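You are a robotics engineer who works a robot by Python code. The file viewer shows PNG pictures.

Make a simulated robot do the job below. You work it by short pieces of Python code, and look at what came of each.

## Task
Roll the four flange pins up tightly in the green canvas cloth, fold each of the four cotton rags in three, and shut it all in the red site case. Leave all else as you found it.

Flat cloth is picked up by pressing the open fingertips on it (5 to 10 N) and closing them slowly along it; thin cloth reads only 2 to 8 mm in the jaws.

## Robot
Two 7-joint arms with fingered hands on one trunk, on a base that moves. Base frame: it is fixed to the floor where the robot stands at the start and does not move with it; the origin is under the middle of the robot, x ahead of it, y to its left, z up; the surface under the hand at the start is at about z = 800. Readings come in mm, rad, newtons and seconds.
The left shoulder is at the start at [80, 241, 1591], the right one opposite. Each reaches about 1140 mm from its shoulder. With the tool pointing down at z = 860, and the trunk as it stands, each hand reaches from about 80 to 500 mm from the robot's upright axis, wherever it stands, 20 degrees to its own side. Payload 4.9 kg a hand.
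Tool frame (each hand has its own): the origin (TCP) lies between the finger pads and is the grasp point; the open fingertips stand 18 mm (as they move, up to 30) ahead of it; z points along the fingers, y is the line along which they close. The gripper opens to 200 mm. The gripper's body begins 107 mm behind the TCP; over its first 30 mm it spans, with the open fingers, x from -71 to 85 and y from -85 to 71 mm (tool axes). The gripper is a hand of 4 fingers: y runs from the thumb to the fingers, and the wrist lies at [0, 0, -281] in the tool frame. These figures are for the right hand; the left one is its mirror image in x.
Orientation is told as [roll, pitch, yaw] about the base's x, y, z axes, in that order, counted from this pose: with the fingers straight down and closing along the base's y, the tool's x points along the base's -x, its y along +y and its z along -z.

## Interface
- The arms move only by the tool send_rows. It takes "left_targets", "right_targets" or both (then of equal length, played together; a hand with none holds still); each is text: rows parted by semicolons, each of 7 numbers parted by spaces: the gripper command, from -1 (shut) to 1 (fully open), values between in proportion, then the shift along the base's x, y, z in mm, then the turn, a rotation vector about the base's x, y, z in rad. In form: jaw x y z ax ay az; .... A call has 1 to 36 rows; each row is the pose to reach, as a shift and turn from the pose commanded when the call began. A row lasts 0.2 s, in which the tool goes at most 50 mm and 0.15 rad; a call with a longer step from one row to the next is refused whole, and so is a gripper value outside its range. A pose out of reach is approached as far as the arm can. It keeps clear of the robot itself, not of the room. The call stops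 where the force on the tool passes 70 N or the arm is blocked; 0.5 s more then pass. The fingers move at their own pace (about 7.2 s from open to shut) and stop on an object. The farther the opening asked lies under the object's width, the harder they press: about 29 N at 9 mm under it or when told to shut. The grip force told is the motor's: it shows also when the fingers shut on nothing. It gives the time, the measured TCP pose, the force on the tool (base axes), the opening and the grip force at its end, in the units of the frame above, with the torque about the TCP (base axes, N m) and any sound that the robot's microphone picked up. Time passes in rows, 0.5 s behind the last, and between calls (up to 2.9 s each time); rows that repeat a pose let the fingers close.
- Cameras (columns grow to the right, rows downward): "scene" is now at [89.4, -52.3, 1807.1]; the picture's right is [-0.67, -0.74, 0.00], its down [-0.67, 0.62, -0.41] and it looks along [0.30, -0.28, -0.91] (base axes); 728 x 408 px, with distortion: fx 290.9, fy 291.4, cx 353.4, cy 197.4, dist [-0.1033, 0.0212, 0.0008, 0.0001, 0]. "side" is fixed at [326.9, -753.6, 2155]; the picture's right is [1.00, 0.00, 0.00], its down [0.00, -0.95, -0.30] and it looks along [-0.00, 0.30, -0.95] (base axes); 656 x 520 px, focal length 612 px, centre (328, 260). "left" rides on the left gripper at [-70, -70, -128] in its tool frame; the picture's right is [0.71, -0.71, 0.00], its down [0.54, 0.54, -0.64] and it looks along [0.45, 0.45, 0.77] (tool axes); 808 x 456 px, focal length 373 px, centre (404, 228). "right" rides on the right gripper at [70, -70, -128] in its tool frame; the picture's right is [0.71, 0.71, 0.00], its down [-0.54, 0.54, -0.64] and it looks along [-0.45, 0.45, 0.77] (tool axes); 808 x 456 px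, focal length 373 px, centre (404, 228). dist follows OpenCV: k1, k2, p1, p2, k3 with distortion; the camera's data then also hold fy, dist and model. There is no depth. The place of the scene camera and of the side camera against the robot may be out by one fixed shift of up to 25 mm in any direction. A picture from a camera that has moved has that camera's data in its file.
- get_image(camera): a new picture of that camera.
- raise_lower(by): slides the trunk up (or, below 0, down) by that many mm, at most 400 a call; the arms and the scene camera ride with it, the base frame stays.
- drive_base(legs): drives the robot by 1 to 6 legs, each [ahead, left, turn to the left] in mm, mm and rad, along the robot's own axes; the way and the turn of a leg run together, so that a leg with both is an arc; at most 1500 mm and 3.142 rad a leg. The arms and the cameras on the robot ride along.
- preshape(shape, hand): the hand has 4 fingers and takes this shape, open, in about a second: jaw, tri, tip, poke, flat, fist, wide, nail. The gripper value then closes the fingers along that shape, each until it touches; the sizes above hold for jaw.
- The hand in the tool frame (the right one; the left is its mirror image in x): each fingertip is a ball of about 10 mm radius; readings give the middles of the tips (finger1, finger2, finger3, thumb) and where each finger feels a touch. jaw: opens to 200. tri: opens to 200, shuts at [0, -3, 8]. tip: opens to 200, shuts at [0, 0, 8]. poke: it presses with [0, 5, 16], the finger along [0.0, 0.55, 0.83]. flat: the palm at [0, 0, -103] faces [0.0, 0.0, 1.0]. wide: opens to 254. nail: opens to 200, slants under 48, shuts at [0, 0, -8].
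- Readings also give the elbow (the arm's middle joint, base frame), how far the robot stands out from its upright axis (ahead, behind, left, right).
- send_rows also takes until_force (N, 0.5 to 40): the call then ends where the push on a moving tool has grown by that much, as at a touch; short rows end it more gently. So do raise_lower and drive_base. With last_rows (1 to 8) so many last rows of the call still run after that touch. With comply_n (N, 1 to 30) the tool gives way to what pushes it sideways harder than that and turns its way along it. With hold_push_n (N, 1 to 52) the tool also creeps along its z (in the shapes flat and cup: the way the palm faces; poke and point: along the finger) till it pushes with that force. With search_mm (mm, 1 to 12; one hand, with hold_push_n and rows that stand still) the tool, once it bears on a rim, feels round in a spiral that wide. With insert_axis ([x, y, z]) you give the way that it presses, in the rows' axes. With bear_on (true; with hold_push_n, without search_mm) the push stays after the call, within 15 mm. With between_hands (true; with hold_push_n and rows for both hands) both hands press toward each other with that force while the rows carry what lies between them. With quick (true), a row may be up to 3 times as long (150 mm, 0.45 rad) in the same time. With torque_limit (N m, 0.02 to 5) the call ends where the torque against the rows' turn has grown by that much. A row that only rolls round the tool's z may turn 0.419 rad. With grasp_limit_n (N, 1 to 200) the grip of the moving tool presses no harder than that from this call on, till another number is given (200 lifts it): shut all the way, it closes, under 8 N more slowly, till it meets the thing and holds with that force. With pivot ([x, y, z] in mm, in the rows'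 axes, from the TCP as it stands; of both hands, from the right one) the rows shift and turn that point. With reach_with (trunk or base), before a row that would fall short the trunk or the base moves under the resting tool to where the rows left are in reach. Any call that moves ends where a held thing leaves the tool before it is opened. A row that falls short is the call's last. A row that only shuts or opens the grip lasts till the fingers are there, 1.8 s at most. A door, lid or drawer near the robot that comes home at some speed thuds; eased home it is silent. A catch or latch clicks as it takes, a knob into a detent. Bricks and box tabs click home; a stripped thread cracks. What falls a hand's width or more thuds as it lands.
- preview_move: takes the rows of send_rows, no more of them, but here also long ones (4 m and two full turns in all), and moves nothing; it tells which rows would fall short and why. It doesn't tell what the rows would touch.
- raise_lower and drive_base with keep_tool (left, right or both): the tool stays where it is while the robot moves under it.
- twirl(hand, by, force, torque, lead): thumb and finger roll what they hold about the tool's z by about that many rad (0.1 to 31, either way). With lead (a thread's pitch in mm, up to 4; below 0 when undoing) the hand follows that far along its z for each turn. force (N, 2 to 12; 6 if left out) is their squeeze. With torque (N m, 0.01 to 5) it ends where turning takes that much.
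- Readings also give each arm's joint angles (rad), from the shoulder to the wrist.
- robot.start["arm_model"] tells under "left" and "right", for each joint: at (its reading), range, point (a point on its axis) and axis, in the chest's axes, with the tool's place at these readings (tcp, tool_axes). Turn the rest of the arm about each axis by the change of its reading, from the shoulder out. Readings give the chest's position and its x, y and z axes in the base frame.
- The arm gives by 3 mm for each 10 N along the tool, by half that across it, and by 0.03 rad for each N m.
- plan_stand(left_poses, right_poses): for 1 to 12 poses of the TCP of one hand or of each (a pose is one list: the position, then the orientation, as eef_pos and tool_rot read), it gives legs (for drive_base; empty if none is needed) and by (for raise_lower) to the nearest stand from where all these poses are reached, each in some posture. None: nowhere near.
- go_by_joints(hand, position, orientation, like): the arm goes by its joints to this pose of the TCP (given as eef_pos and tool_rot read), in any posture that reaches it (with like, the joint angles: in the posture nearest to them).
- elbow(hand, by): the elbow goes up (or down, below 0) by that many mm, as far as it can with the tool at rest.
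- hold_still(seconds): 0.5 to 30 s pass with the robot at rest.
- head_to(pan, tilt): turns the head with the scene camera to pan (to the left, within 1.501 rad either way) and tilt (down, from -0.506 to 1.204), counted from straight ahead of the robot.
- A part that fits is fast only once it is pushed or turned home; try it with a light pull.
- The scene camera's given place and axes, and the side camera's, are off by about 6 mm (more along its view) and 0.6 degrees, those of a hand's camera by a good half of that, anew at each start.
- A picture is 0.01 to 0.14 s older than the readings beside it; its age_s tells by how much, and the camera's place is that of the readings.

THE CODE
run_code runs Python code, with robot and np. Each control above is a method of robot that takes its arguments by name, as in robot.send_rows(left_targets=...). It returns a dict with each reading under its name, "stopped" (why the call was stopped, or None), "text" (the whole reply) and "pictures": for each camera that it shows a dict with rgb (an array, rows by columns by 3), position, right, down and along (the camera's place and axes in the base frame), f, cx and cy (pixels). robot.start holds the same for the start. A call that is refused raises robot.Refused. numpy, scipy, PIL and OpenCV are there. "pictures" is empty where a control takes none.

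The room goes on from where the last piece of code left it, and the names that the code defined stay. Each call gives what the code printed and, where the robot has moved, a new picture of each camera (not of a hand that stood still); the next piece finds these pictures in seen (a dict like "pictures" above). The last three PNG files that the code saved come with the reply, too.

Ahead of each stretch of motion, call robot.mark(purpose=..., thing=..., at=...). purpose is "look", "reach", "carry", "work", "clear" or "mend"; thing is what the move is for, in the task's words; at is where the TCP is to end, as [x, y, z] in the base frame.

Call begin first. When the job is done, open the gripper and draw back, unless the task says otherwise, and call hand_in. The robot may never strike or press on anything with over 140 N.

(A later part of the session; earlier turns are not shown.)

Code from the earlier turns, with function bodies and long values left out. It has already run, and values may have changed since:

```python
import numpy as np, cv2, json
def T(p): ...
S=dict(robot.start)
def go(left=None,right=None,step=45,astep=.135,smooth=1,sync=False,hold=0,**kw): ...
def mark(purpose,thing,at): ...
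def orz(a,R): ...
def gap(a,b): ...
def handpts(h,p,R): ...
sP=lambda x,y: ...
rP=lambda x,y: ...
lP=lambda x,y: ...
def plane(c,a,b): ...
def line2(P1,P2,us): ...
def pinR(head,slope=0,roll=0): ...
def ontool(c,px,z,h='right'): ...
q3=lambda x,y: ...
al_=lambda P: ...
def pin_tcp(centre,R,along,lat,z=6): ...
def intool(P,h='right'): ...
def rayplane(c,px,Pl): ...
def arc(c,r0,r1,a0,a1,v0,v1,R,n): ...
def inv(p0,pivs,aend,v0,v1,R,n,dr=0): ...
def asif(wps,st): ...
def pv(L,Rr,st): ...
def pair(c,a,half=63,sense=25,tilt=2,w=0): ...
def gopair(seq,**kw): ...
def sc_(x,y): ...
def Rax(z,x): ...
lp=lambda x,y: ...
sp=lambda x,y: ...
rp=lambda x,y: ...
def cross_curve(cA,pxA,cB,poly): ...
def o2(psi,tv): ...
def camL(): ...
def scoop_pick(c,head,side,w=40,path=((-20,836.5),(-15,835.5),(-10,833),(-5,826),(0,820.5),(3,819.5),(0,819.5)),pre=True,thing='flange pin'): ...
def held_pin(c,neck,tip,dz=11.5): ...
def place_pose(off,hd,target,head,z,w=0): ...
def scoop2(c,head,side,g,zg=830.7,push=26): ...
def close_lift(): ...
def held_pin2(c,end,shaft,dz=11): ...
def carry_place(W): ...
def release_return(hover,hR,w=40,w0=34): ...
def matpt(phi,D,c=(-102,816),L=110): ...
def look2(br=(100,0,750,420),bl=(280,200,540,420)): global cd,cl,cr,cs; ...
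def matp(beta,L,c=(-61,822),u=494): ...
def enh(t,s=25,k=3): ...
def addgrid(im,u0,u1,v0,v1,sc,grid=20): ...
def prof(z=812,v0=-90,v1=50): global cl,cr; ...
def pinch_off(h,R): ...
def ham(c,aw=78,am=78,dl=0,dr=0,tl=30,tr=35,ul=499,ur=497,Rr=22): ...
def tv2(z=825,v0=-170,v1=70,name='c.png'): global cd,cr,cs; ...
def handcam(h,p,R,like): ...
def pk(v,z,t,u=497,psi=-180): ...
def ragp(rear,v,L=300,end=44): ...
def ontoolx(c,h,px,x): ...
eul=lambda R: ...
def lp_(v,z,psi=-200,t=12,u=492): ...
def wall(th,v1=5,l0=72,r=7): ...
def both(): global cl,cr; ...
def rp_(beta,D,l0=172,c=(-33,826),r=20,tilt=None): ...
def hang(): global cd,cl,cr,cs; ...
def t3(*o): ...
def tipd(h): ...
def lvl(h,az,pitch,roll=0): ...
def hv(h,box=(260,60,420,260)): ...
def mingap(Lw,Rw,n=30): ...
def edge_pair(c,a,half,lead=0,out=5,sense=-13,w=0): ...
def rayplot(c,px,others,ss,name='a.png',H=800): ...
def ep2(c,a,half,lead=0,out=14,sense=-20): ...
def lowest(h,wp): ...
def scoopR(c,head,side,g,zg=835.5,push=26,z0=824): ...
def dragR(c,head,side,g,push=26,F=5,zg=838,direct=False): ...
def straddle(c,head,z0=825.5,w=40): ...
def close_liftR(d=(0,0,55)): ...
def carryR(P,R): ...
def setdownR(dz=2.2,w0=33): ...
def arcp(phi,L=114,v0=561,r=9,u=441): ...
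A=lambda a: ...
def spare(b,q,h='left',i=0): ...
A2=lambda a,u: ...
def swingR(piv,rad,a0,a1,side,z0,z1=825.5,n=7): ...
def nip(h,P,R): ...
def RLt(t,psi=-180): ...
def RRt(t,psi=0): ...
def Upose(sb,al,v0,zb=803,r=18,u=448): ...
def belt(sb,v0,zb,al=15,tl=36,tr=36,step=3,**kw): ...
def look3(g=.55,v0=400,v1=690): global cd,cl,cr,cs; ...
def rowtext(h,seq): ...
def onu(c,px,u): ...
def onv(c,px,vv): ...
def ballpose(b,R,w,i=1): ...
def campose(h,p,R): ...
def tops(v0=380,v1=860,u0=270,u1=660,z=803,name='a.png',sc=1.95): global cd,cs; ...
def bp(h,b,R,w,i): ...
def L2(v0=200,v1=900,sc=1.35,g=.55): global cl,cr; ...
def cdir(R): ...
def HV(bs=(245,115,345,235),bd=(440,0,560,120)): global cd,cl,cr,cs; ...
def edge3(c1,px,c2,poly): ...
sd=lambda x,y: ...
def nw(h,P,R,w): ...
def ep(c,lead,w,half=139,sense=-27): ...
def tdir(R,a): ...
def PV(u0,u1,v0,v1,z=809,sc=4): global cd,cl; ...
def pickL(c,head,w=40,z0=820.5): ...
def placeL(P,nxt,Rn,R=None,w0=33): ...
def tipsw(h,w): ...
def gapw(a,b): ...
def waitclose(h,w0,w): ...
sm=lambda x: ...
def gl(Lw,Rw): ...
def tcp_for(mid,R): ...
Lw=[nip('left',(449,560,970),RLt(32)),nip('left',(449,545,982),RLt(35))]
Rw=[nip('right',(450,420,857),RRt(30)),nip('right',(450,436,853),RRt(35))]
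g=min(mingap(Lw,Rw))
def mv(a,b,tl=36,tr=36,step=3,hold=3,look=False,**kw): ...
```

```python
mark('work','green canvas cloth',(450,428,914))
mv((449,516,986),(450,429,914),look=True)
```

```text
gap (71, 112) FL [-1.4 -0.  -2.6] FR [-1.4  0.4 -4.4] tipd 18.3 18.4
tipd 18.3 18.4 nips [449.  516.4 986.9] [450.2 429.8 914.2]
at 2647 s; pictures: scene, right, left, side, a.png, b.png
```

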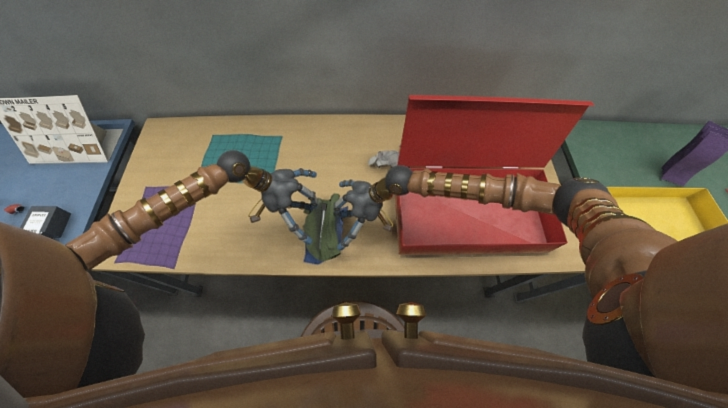

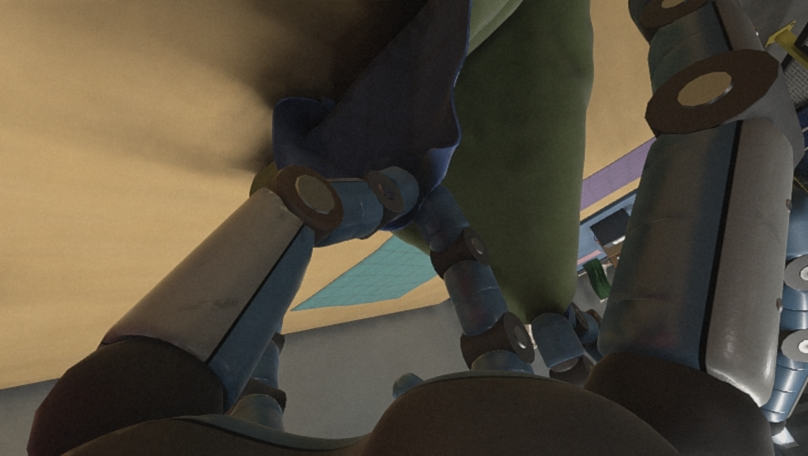

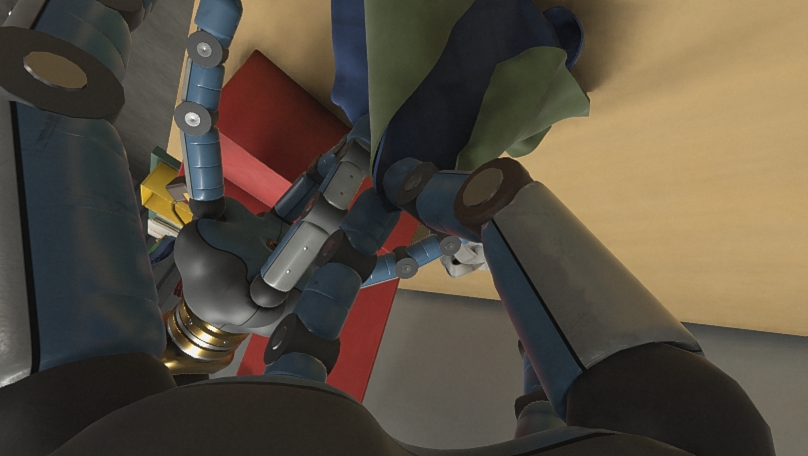

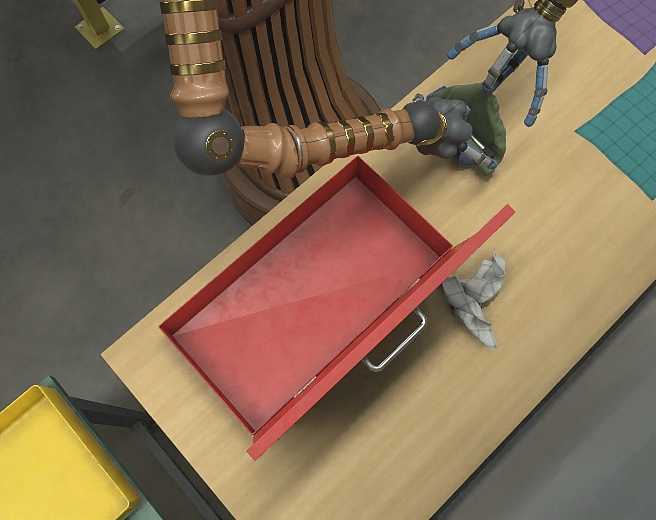

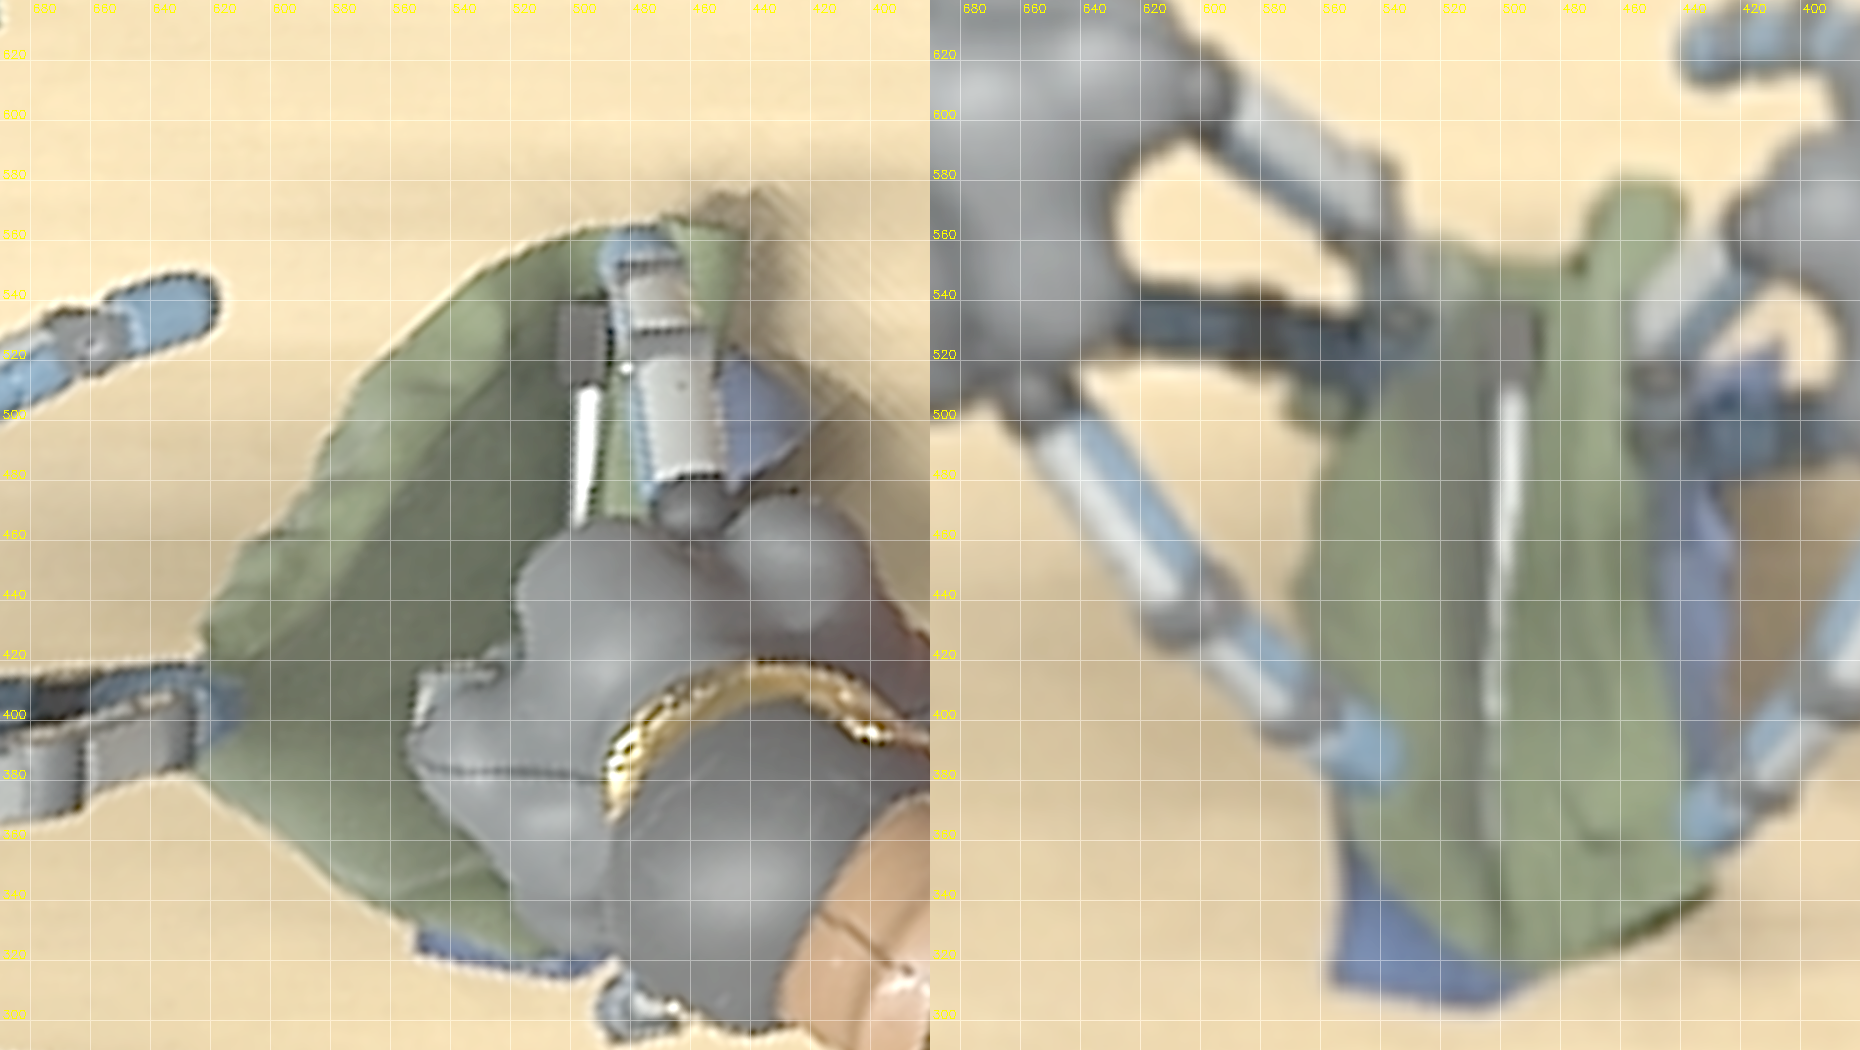

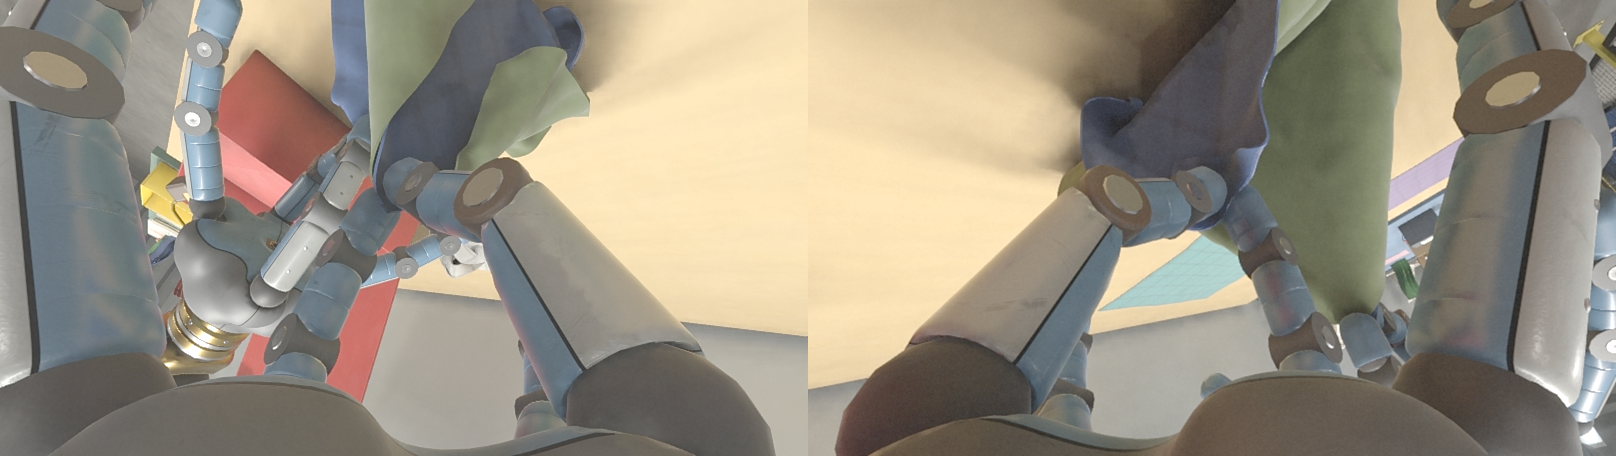

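```python
mark('work','green canvas cloth',(450,440,940))
mv((449,523,988),(450,440,938),look=True)
```

```text
gap (65, 96) FL [-0.9 -0.8 -5.3] FR [-0.8  0.5 -5.2] tipd 18.3 17.7
tipd 18.3 17.7 nips [448.8 522.6 987.4] [449.8 439.4 937.2]
at 2650 s; pictures: scene, right, left, side, a.png, b.png
```

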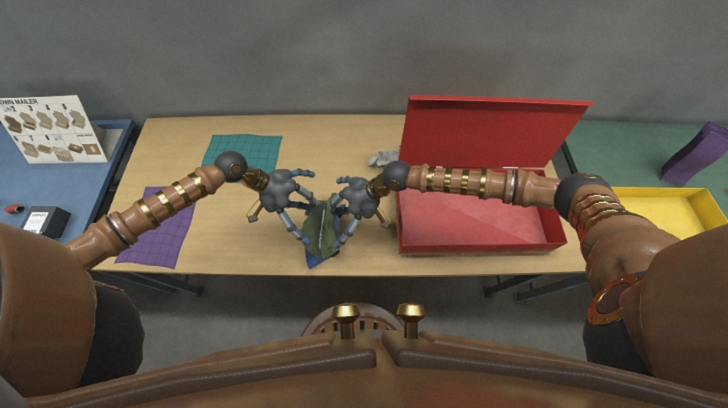

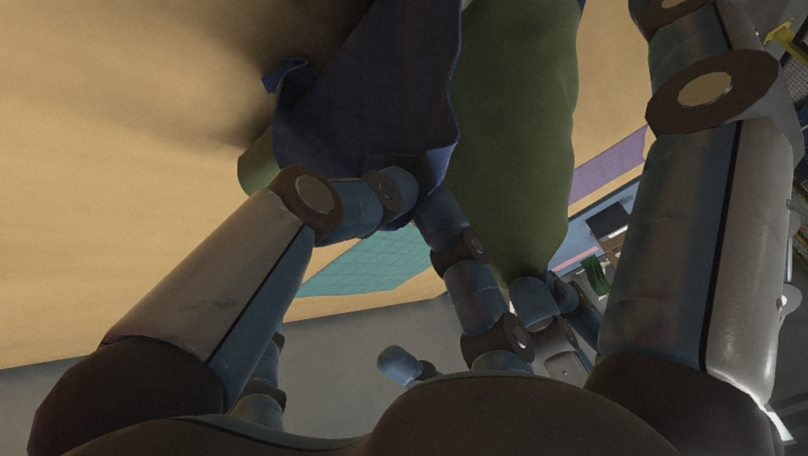

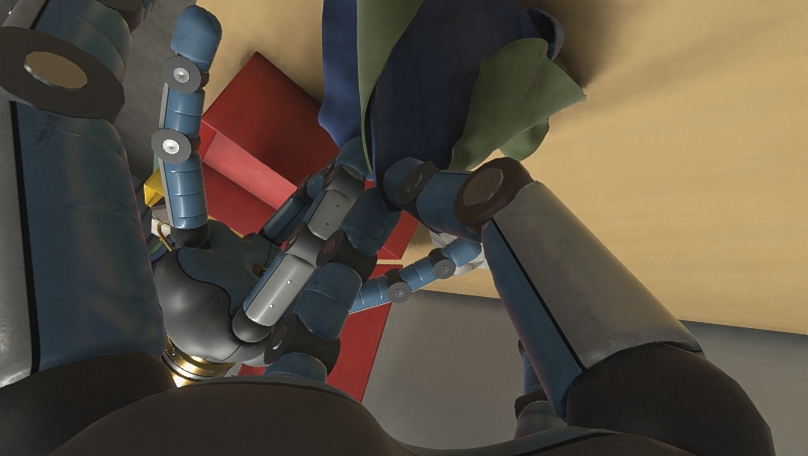

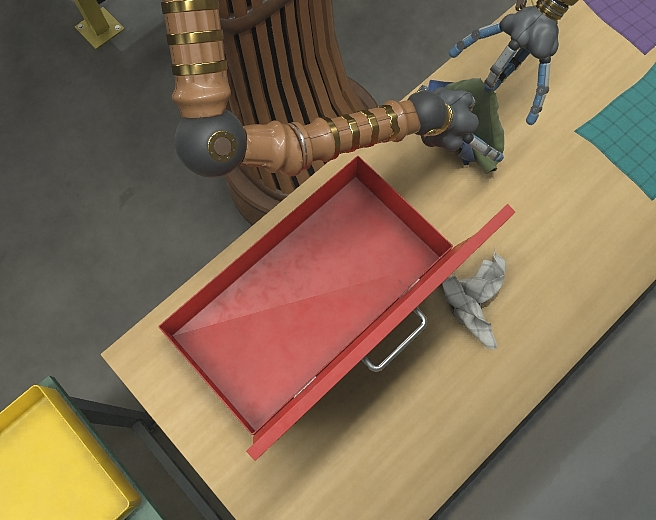

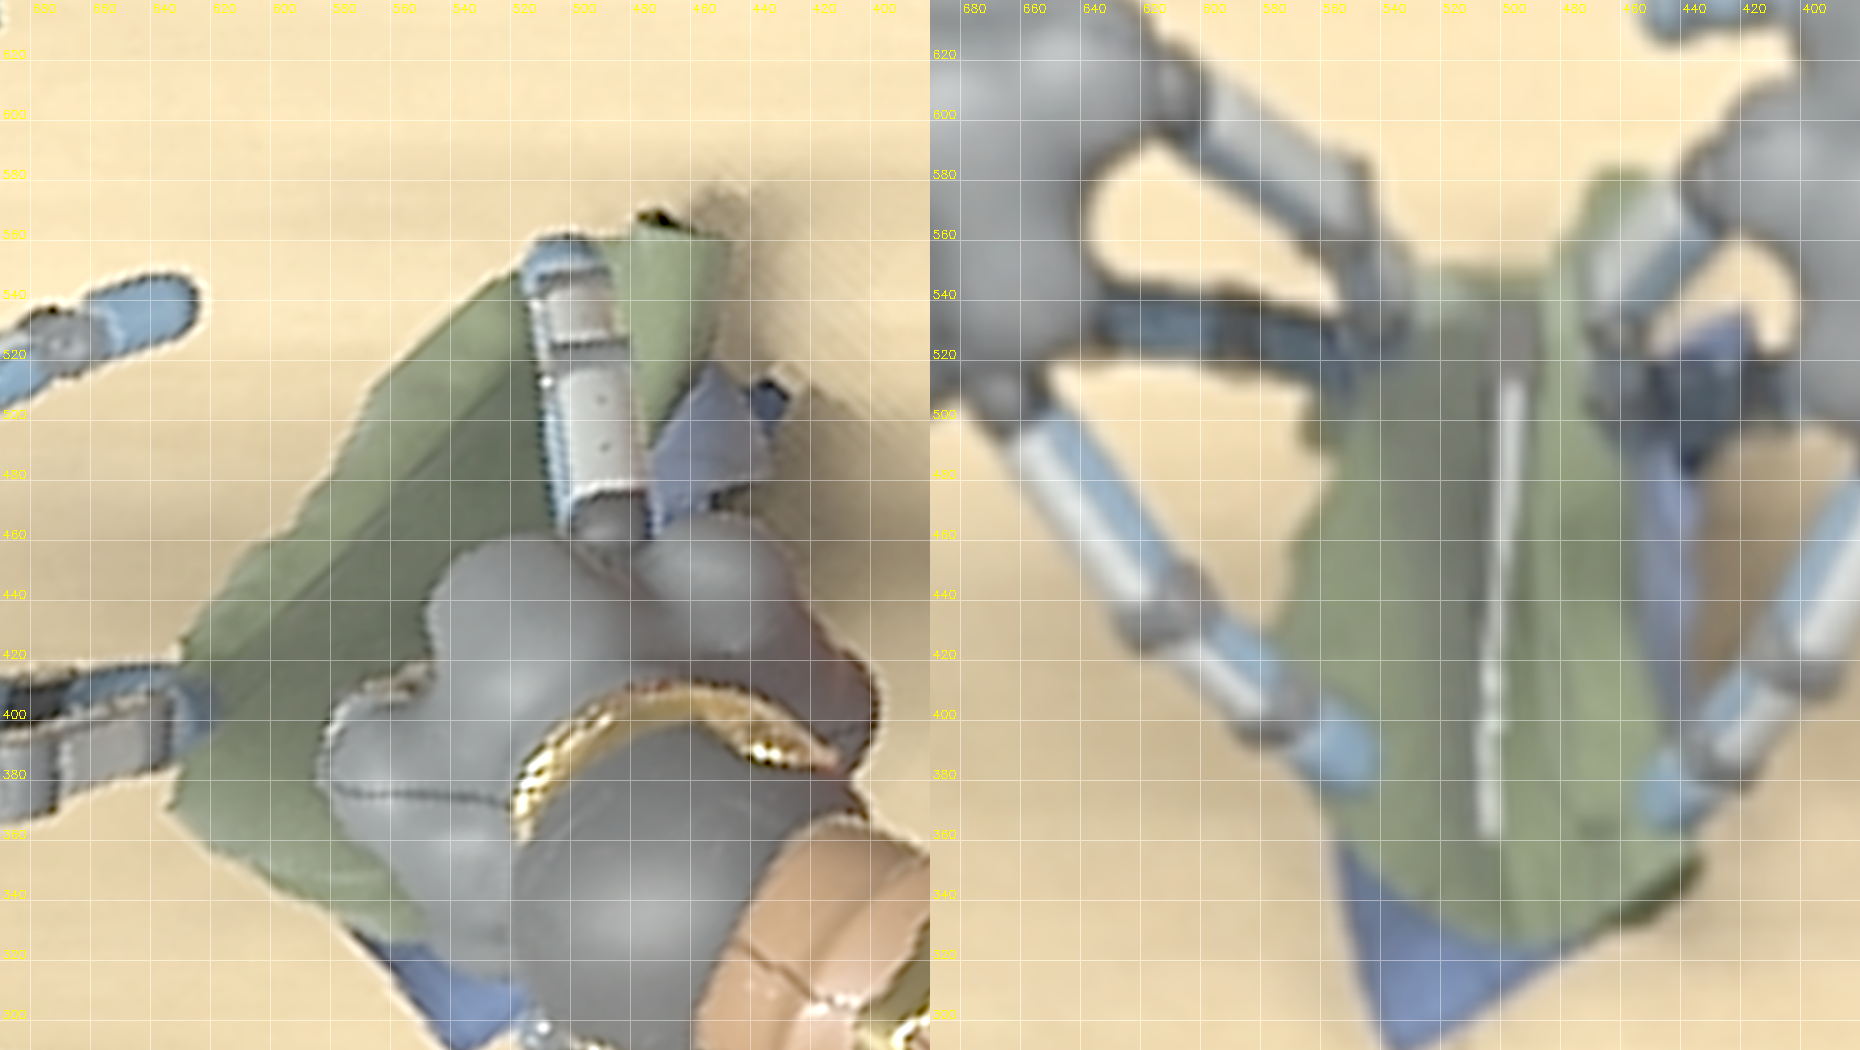

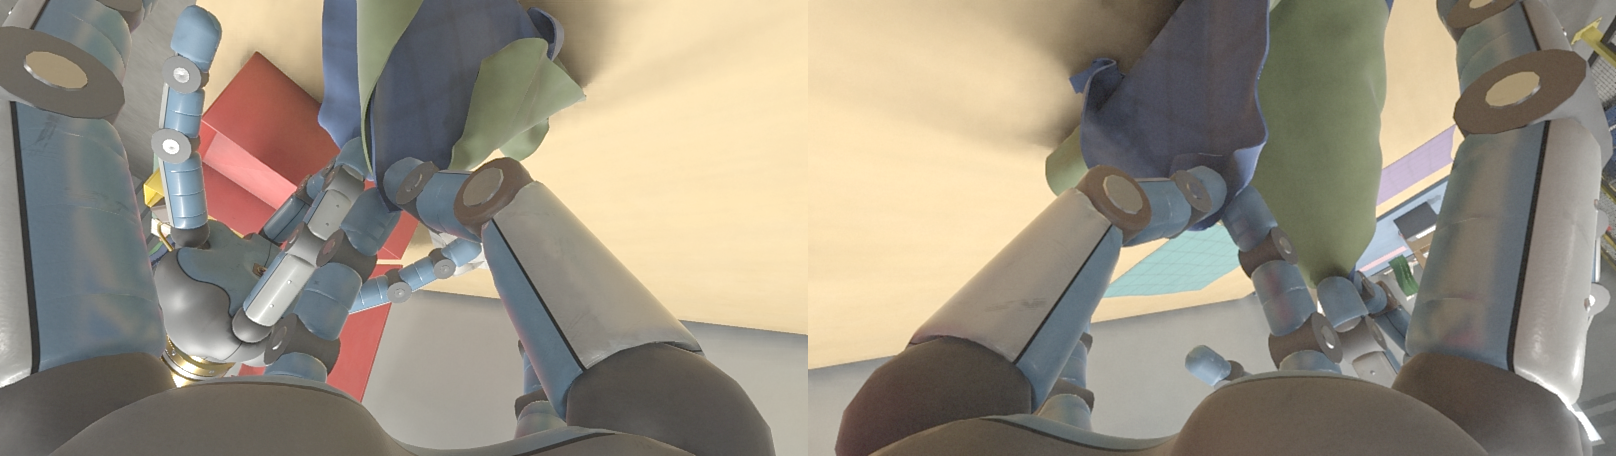

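```python
def path(Ls,Rs,step=4,hold=3,look=True,v0=400,v1=710,gmin=45,**kw):
    Lw=[nip('left',a[:3],RLt(a[3])) for a in Ls];Rw=[nip('right',b[:3],RRt(b[3])) for b in Rs]
    g=min(mingap(Lw,Rw));assert g[0]>=gmin,g
    mark('work','green canvas cloth',Rw[-1][0])
    r=go(left=Lw,right=Rw,sync=True,step=step,astep=.05,hold=hold,quiet=True,**kw)
    f=lambda h:T(np.array(S[h+'_mean force'])).round(1)
    print('gap',g,'FL',f('left'),'FR',f('right'))
    if look:look3(v0=v0,v1=v1)
path([(449,565,980,36),(449,607,958,36),(449,641,930,36)],[(450,478,937,36),(450,518,924,36),(450,552,900,36)],step=6)
```

```text
gap (70, 97) FL [-2.6 -1.6 -2.4] FR [0.  0.5 0.2]
tipd 18.3 18.3 nips [449.1 641.1 930.5] [450.4 551.8 902.1]
at 2663 s; pictures: scene, right, left, side, a.png, b.png
```

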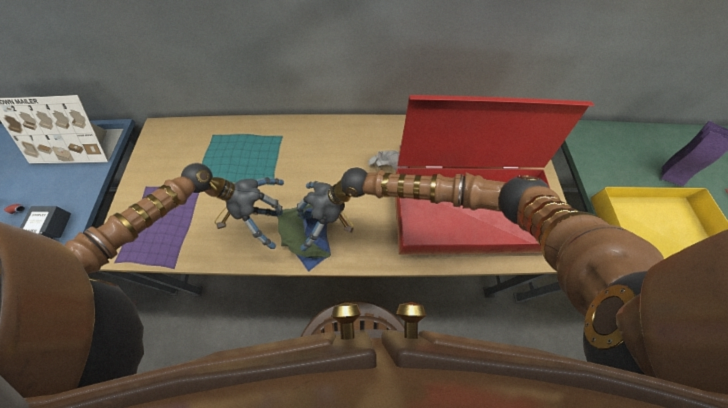

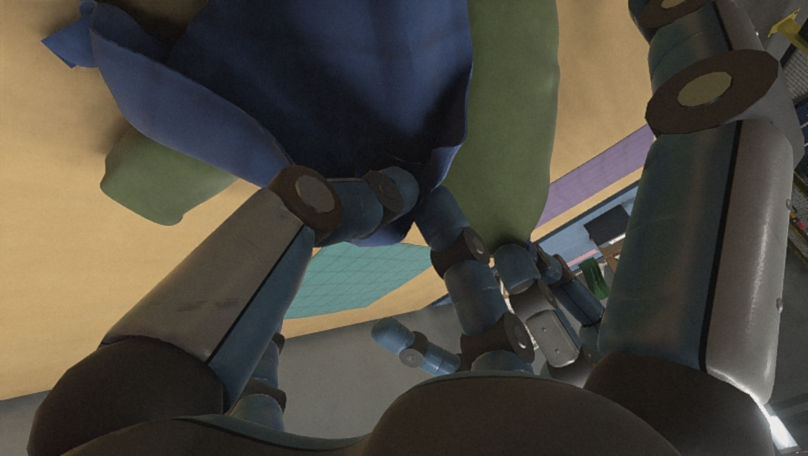

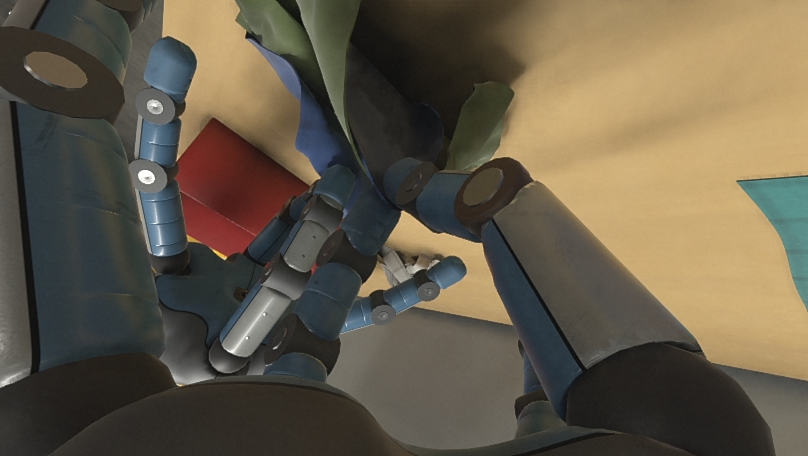

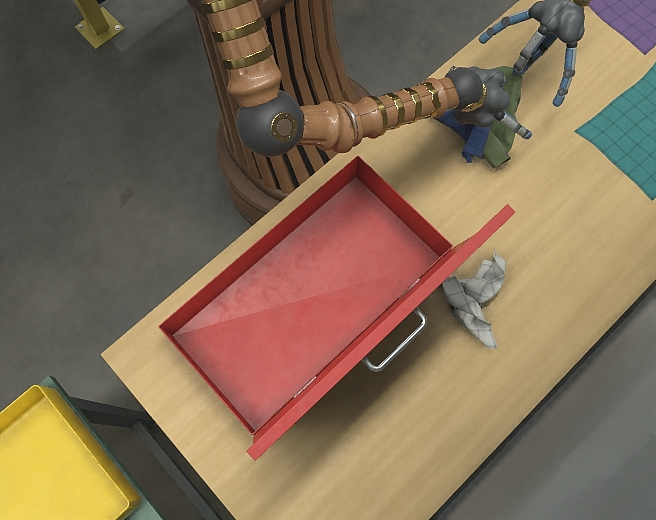

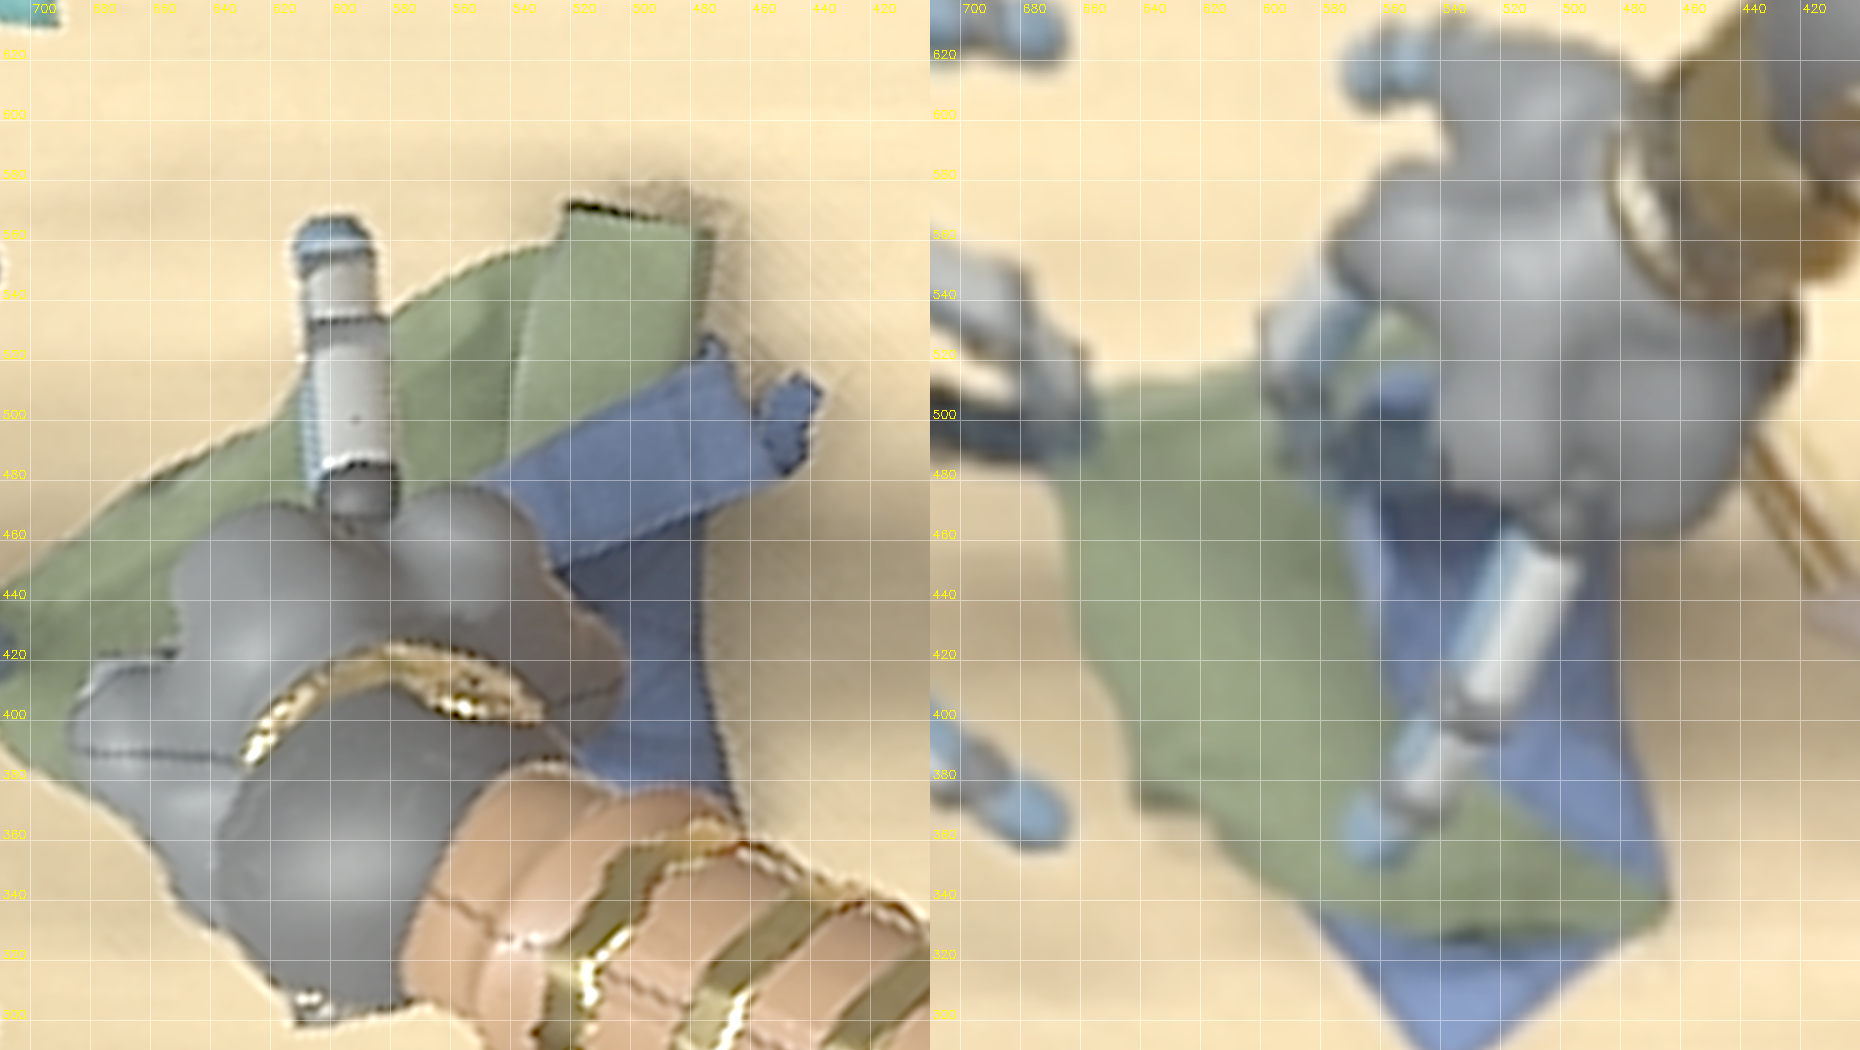

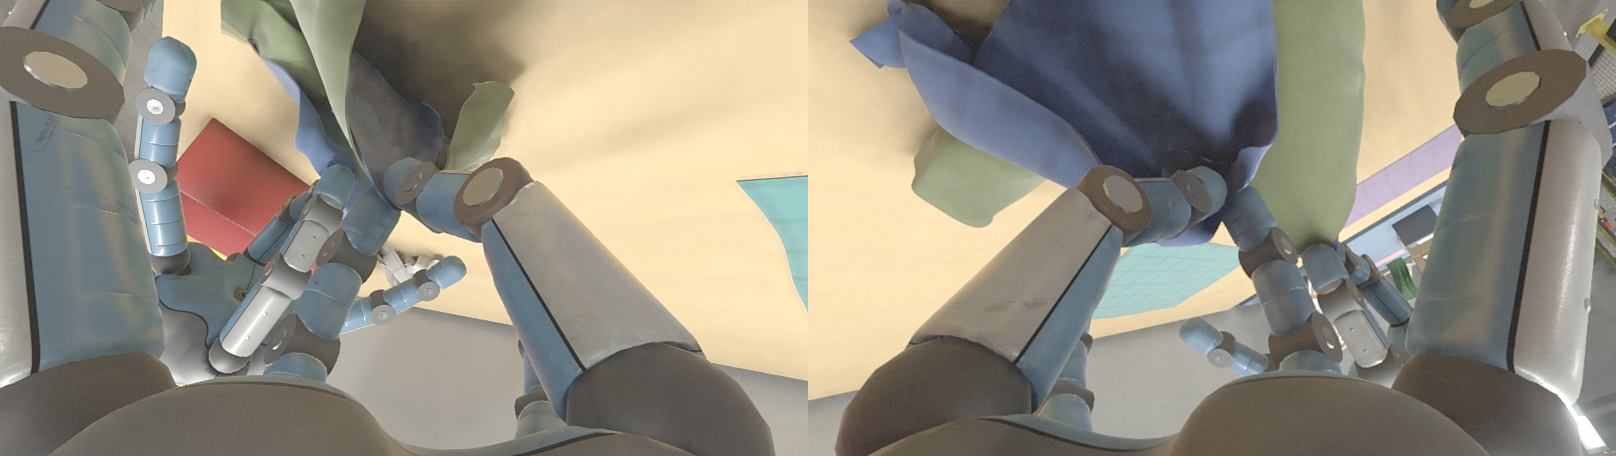

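```python
path([(449,657,932,36)],[(450,580,902,36)],step=4,v0=440,v1=750)
```

```text
gap (57, 82) FL [-0.8 -2.1 -4.2] FR [ 0.2 -0.3 -0.9]
tipd 18.3 18.3 nips [449.3 656.8 931.4] [449.6 580.2 901.3]
at 2667 s; pictures: scene, right, left, side, a.png, b.png
```

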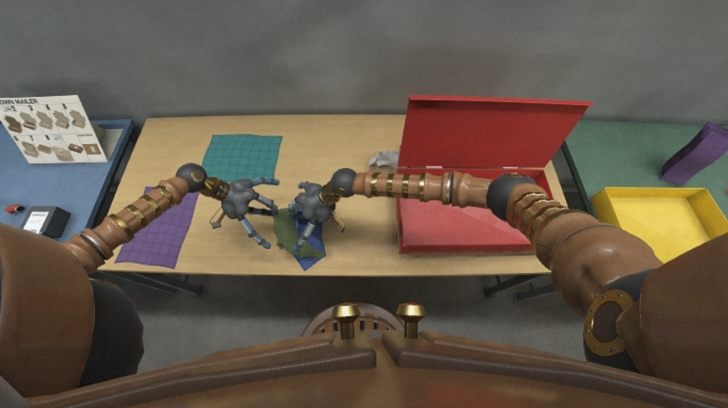

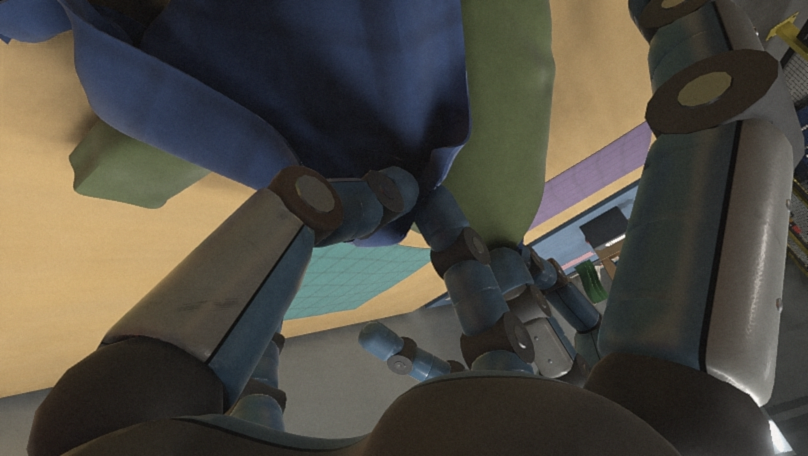

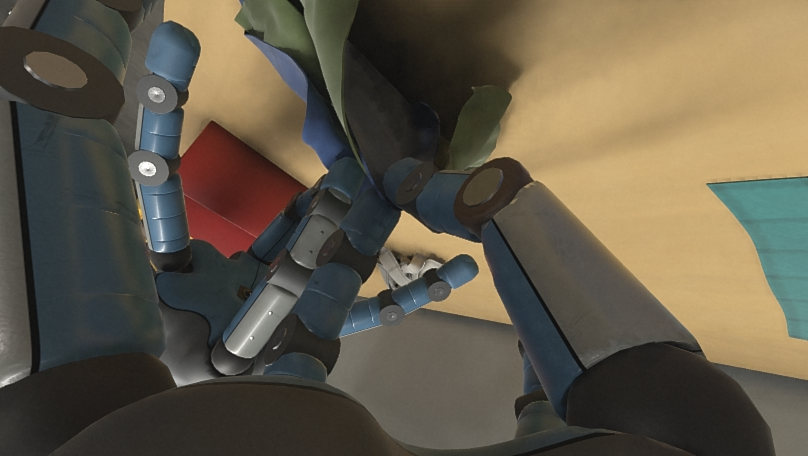

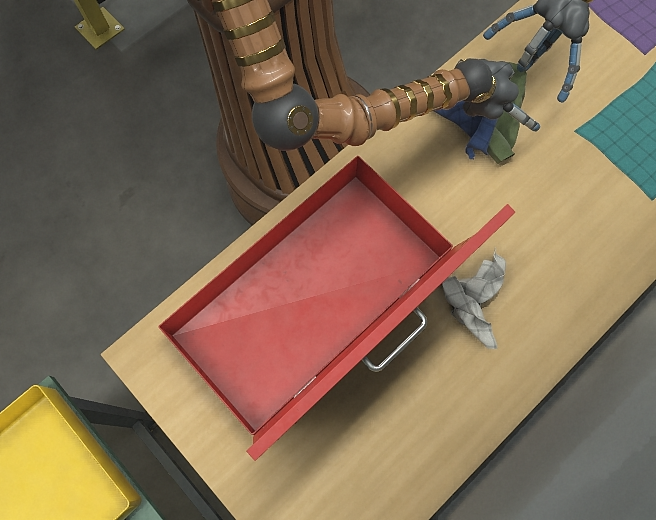

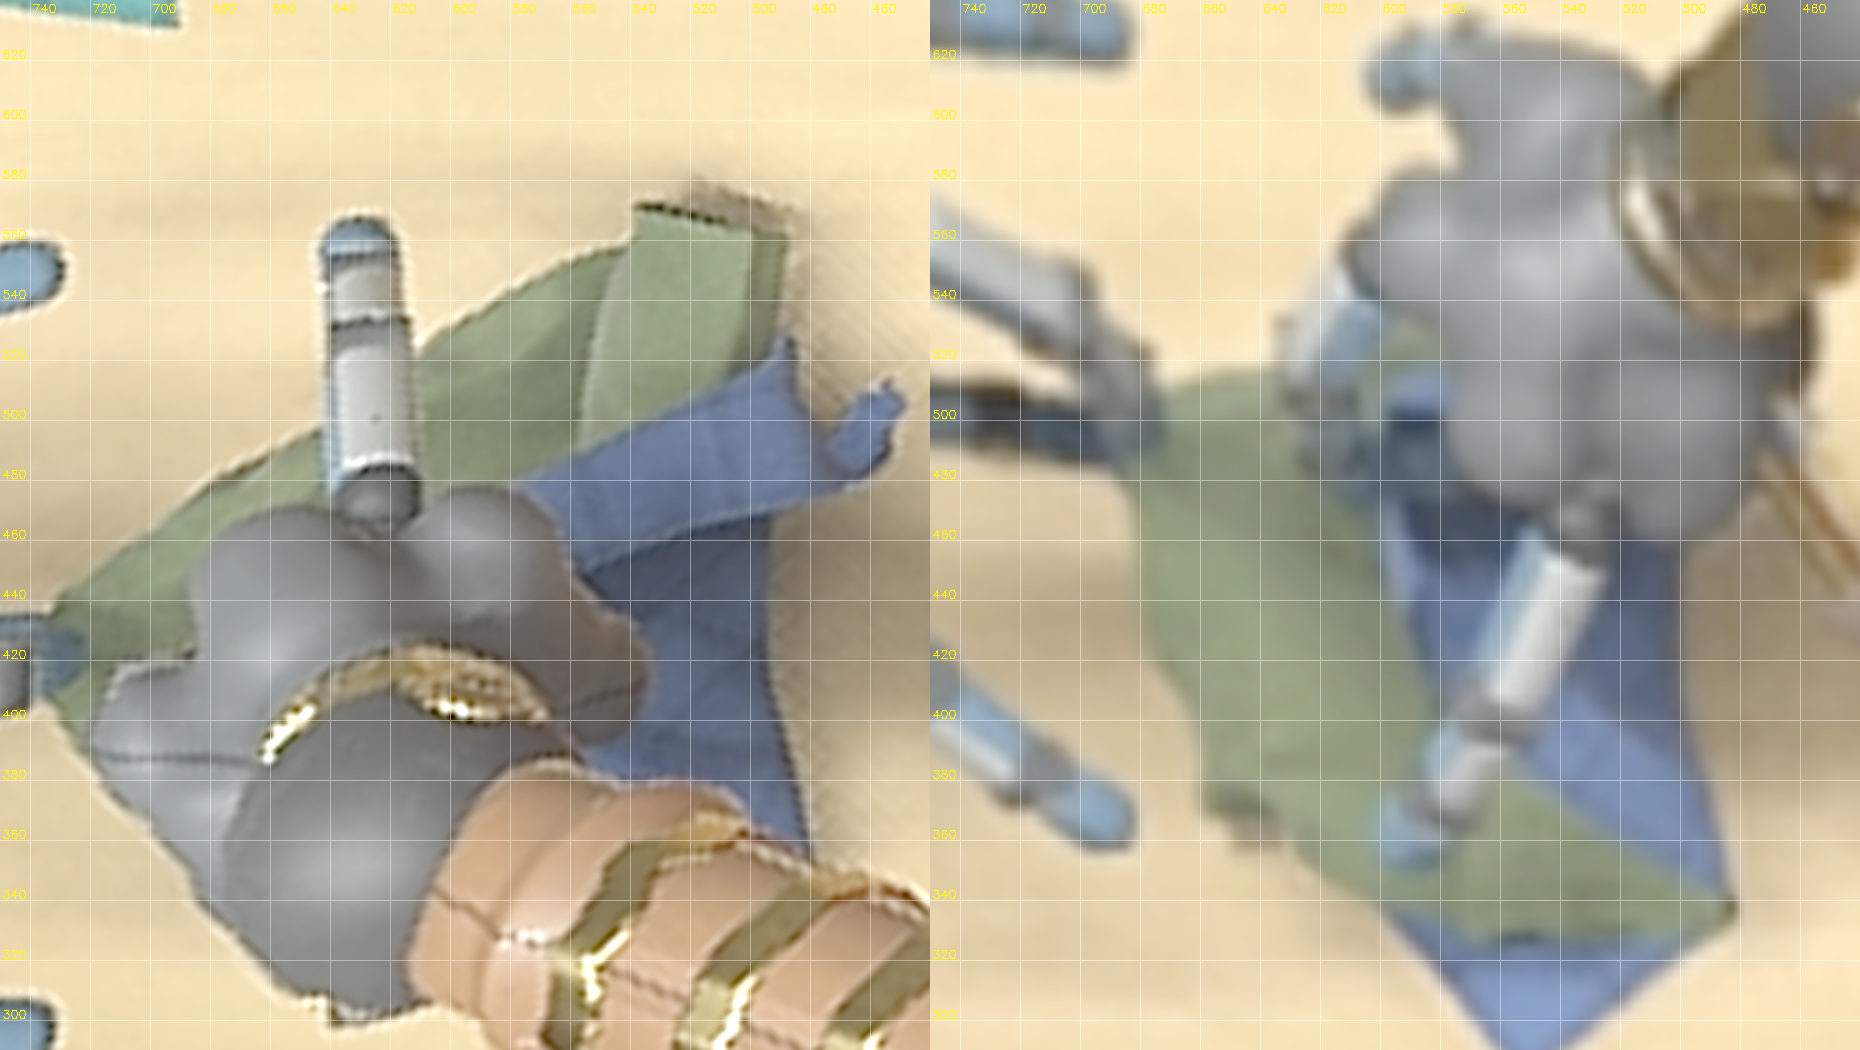

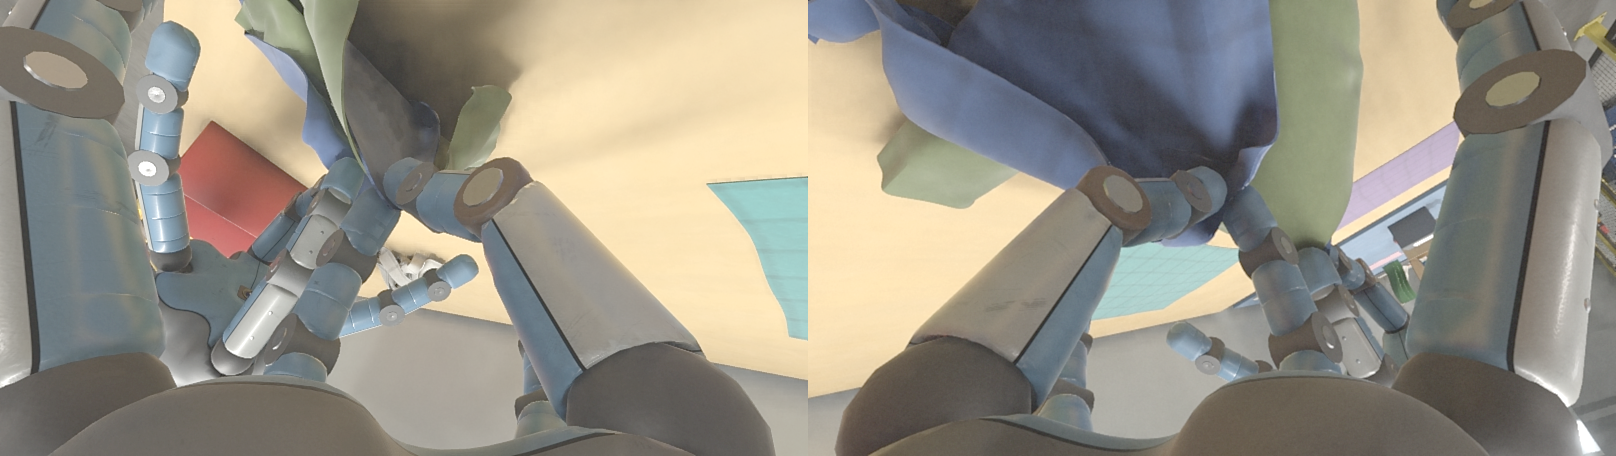

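```python
path([(449,622,968,36),(449,572,983,36)],[(450,544,936,36),(450,494,947,36)],step=5,v0=420,v1=730)
```

```text
gap (57, 82) FL [-1.9 -1.2 -5.6] FR [-0.6  2.3 -4. ]
tipd 18.3 16.7 nips [449.  572.6 982.7] [449.9 493.4 945.4]
at 2673 s; pictures: scene, right, left, side, a.png, b.png
```

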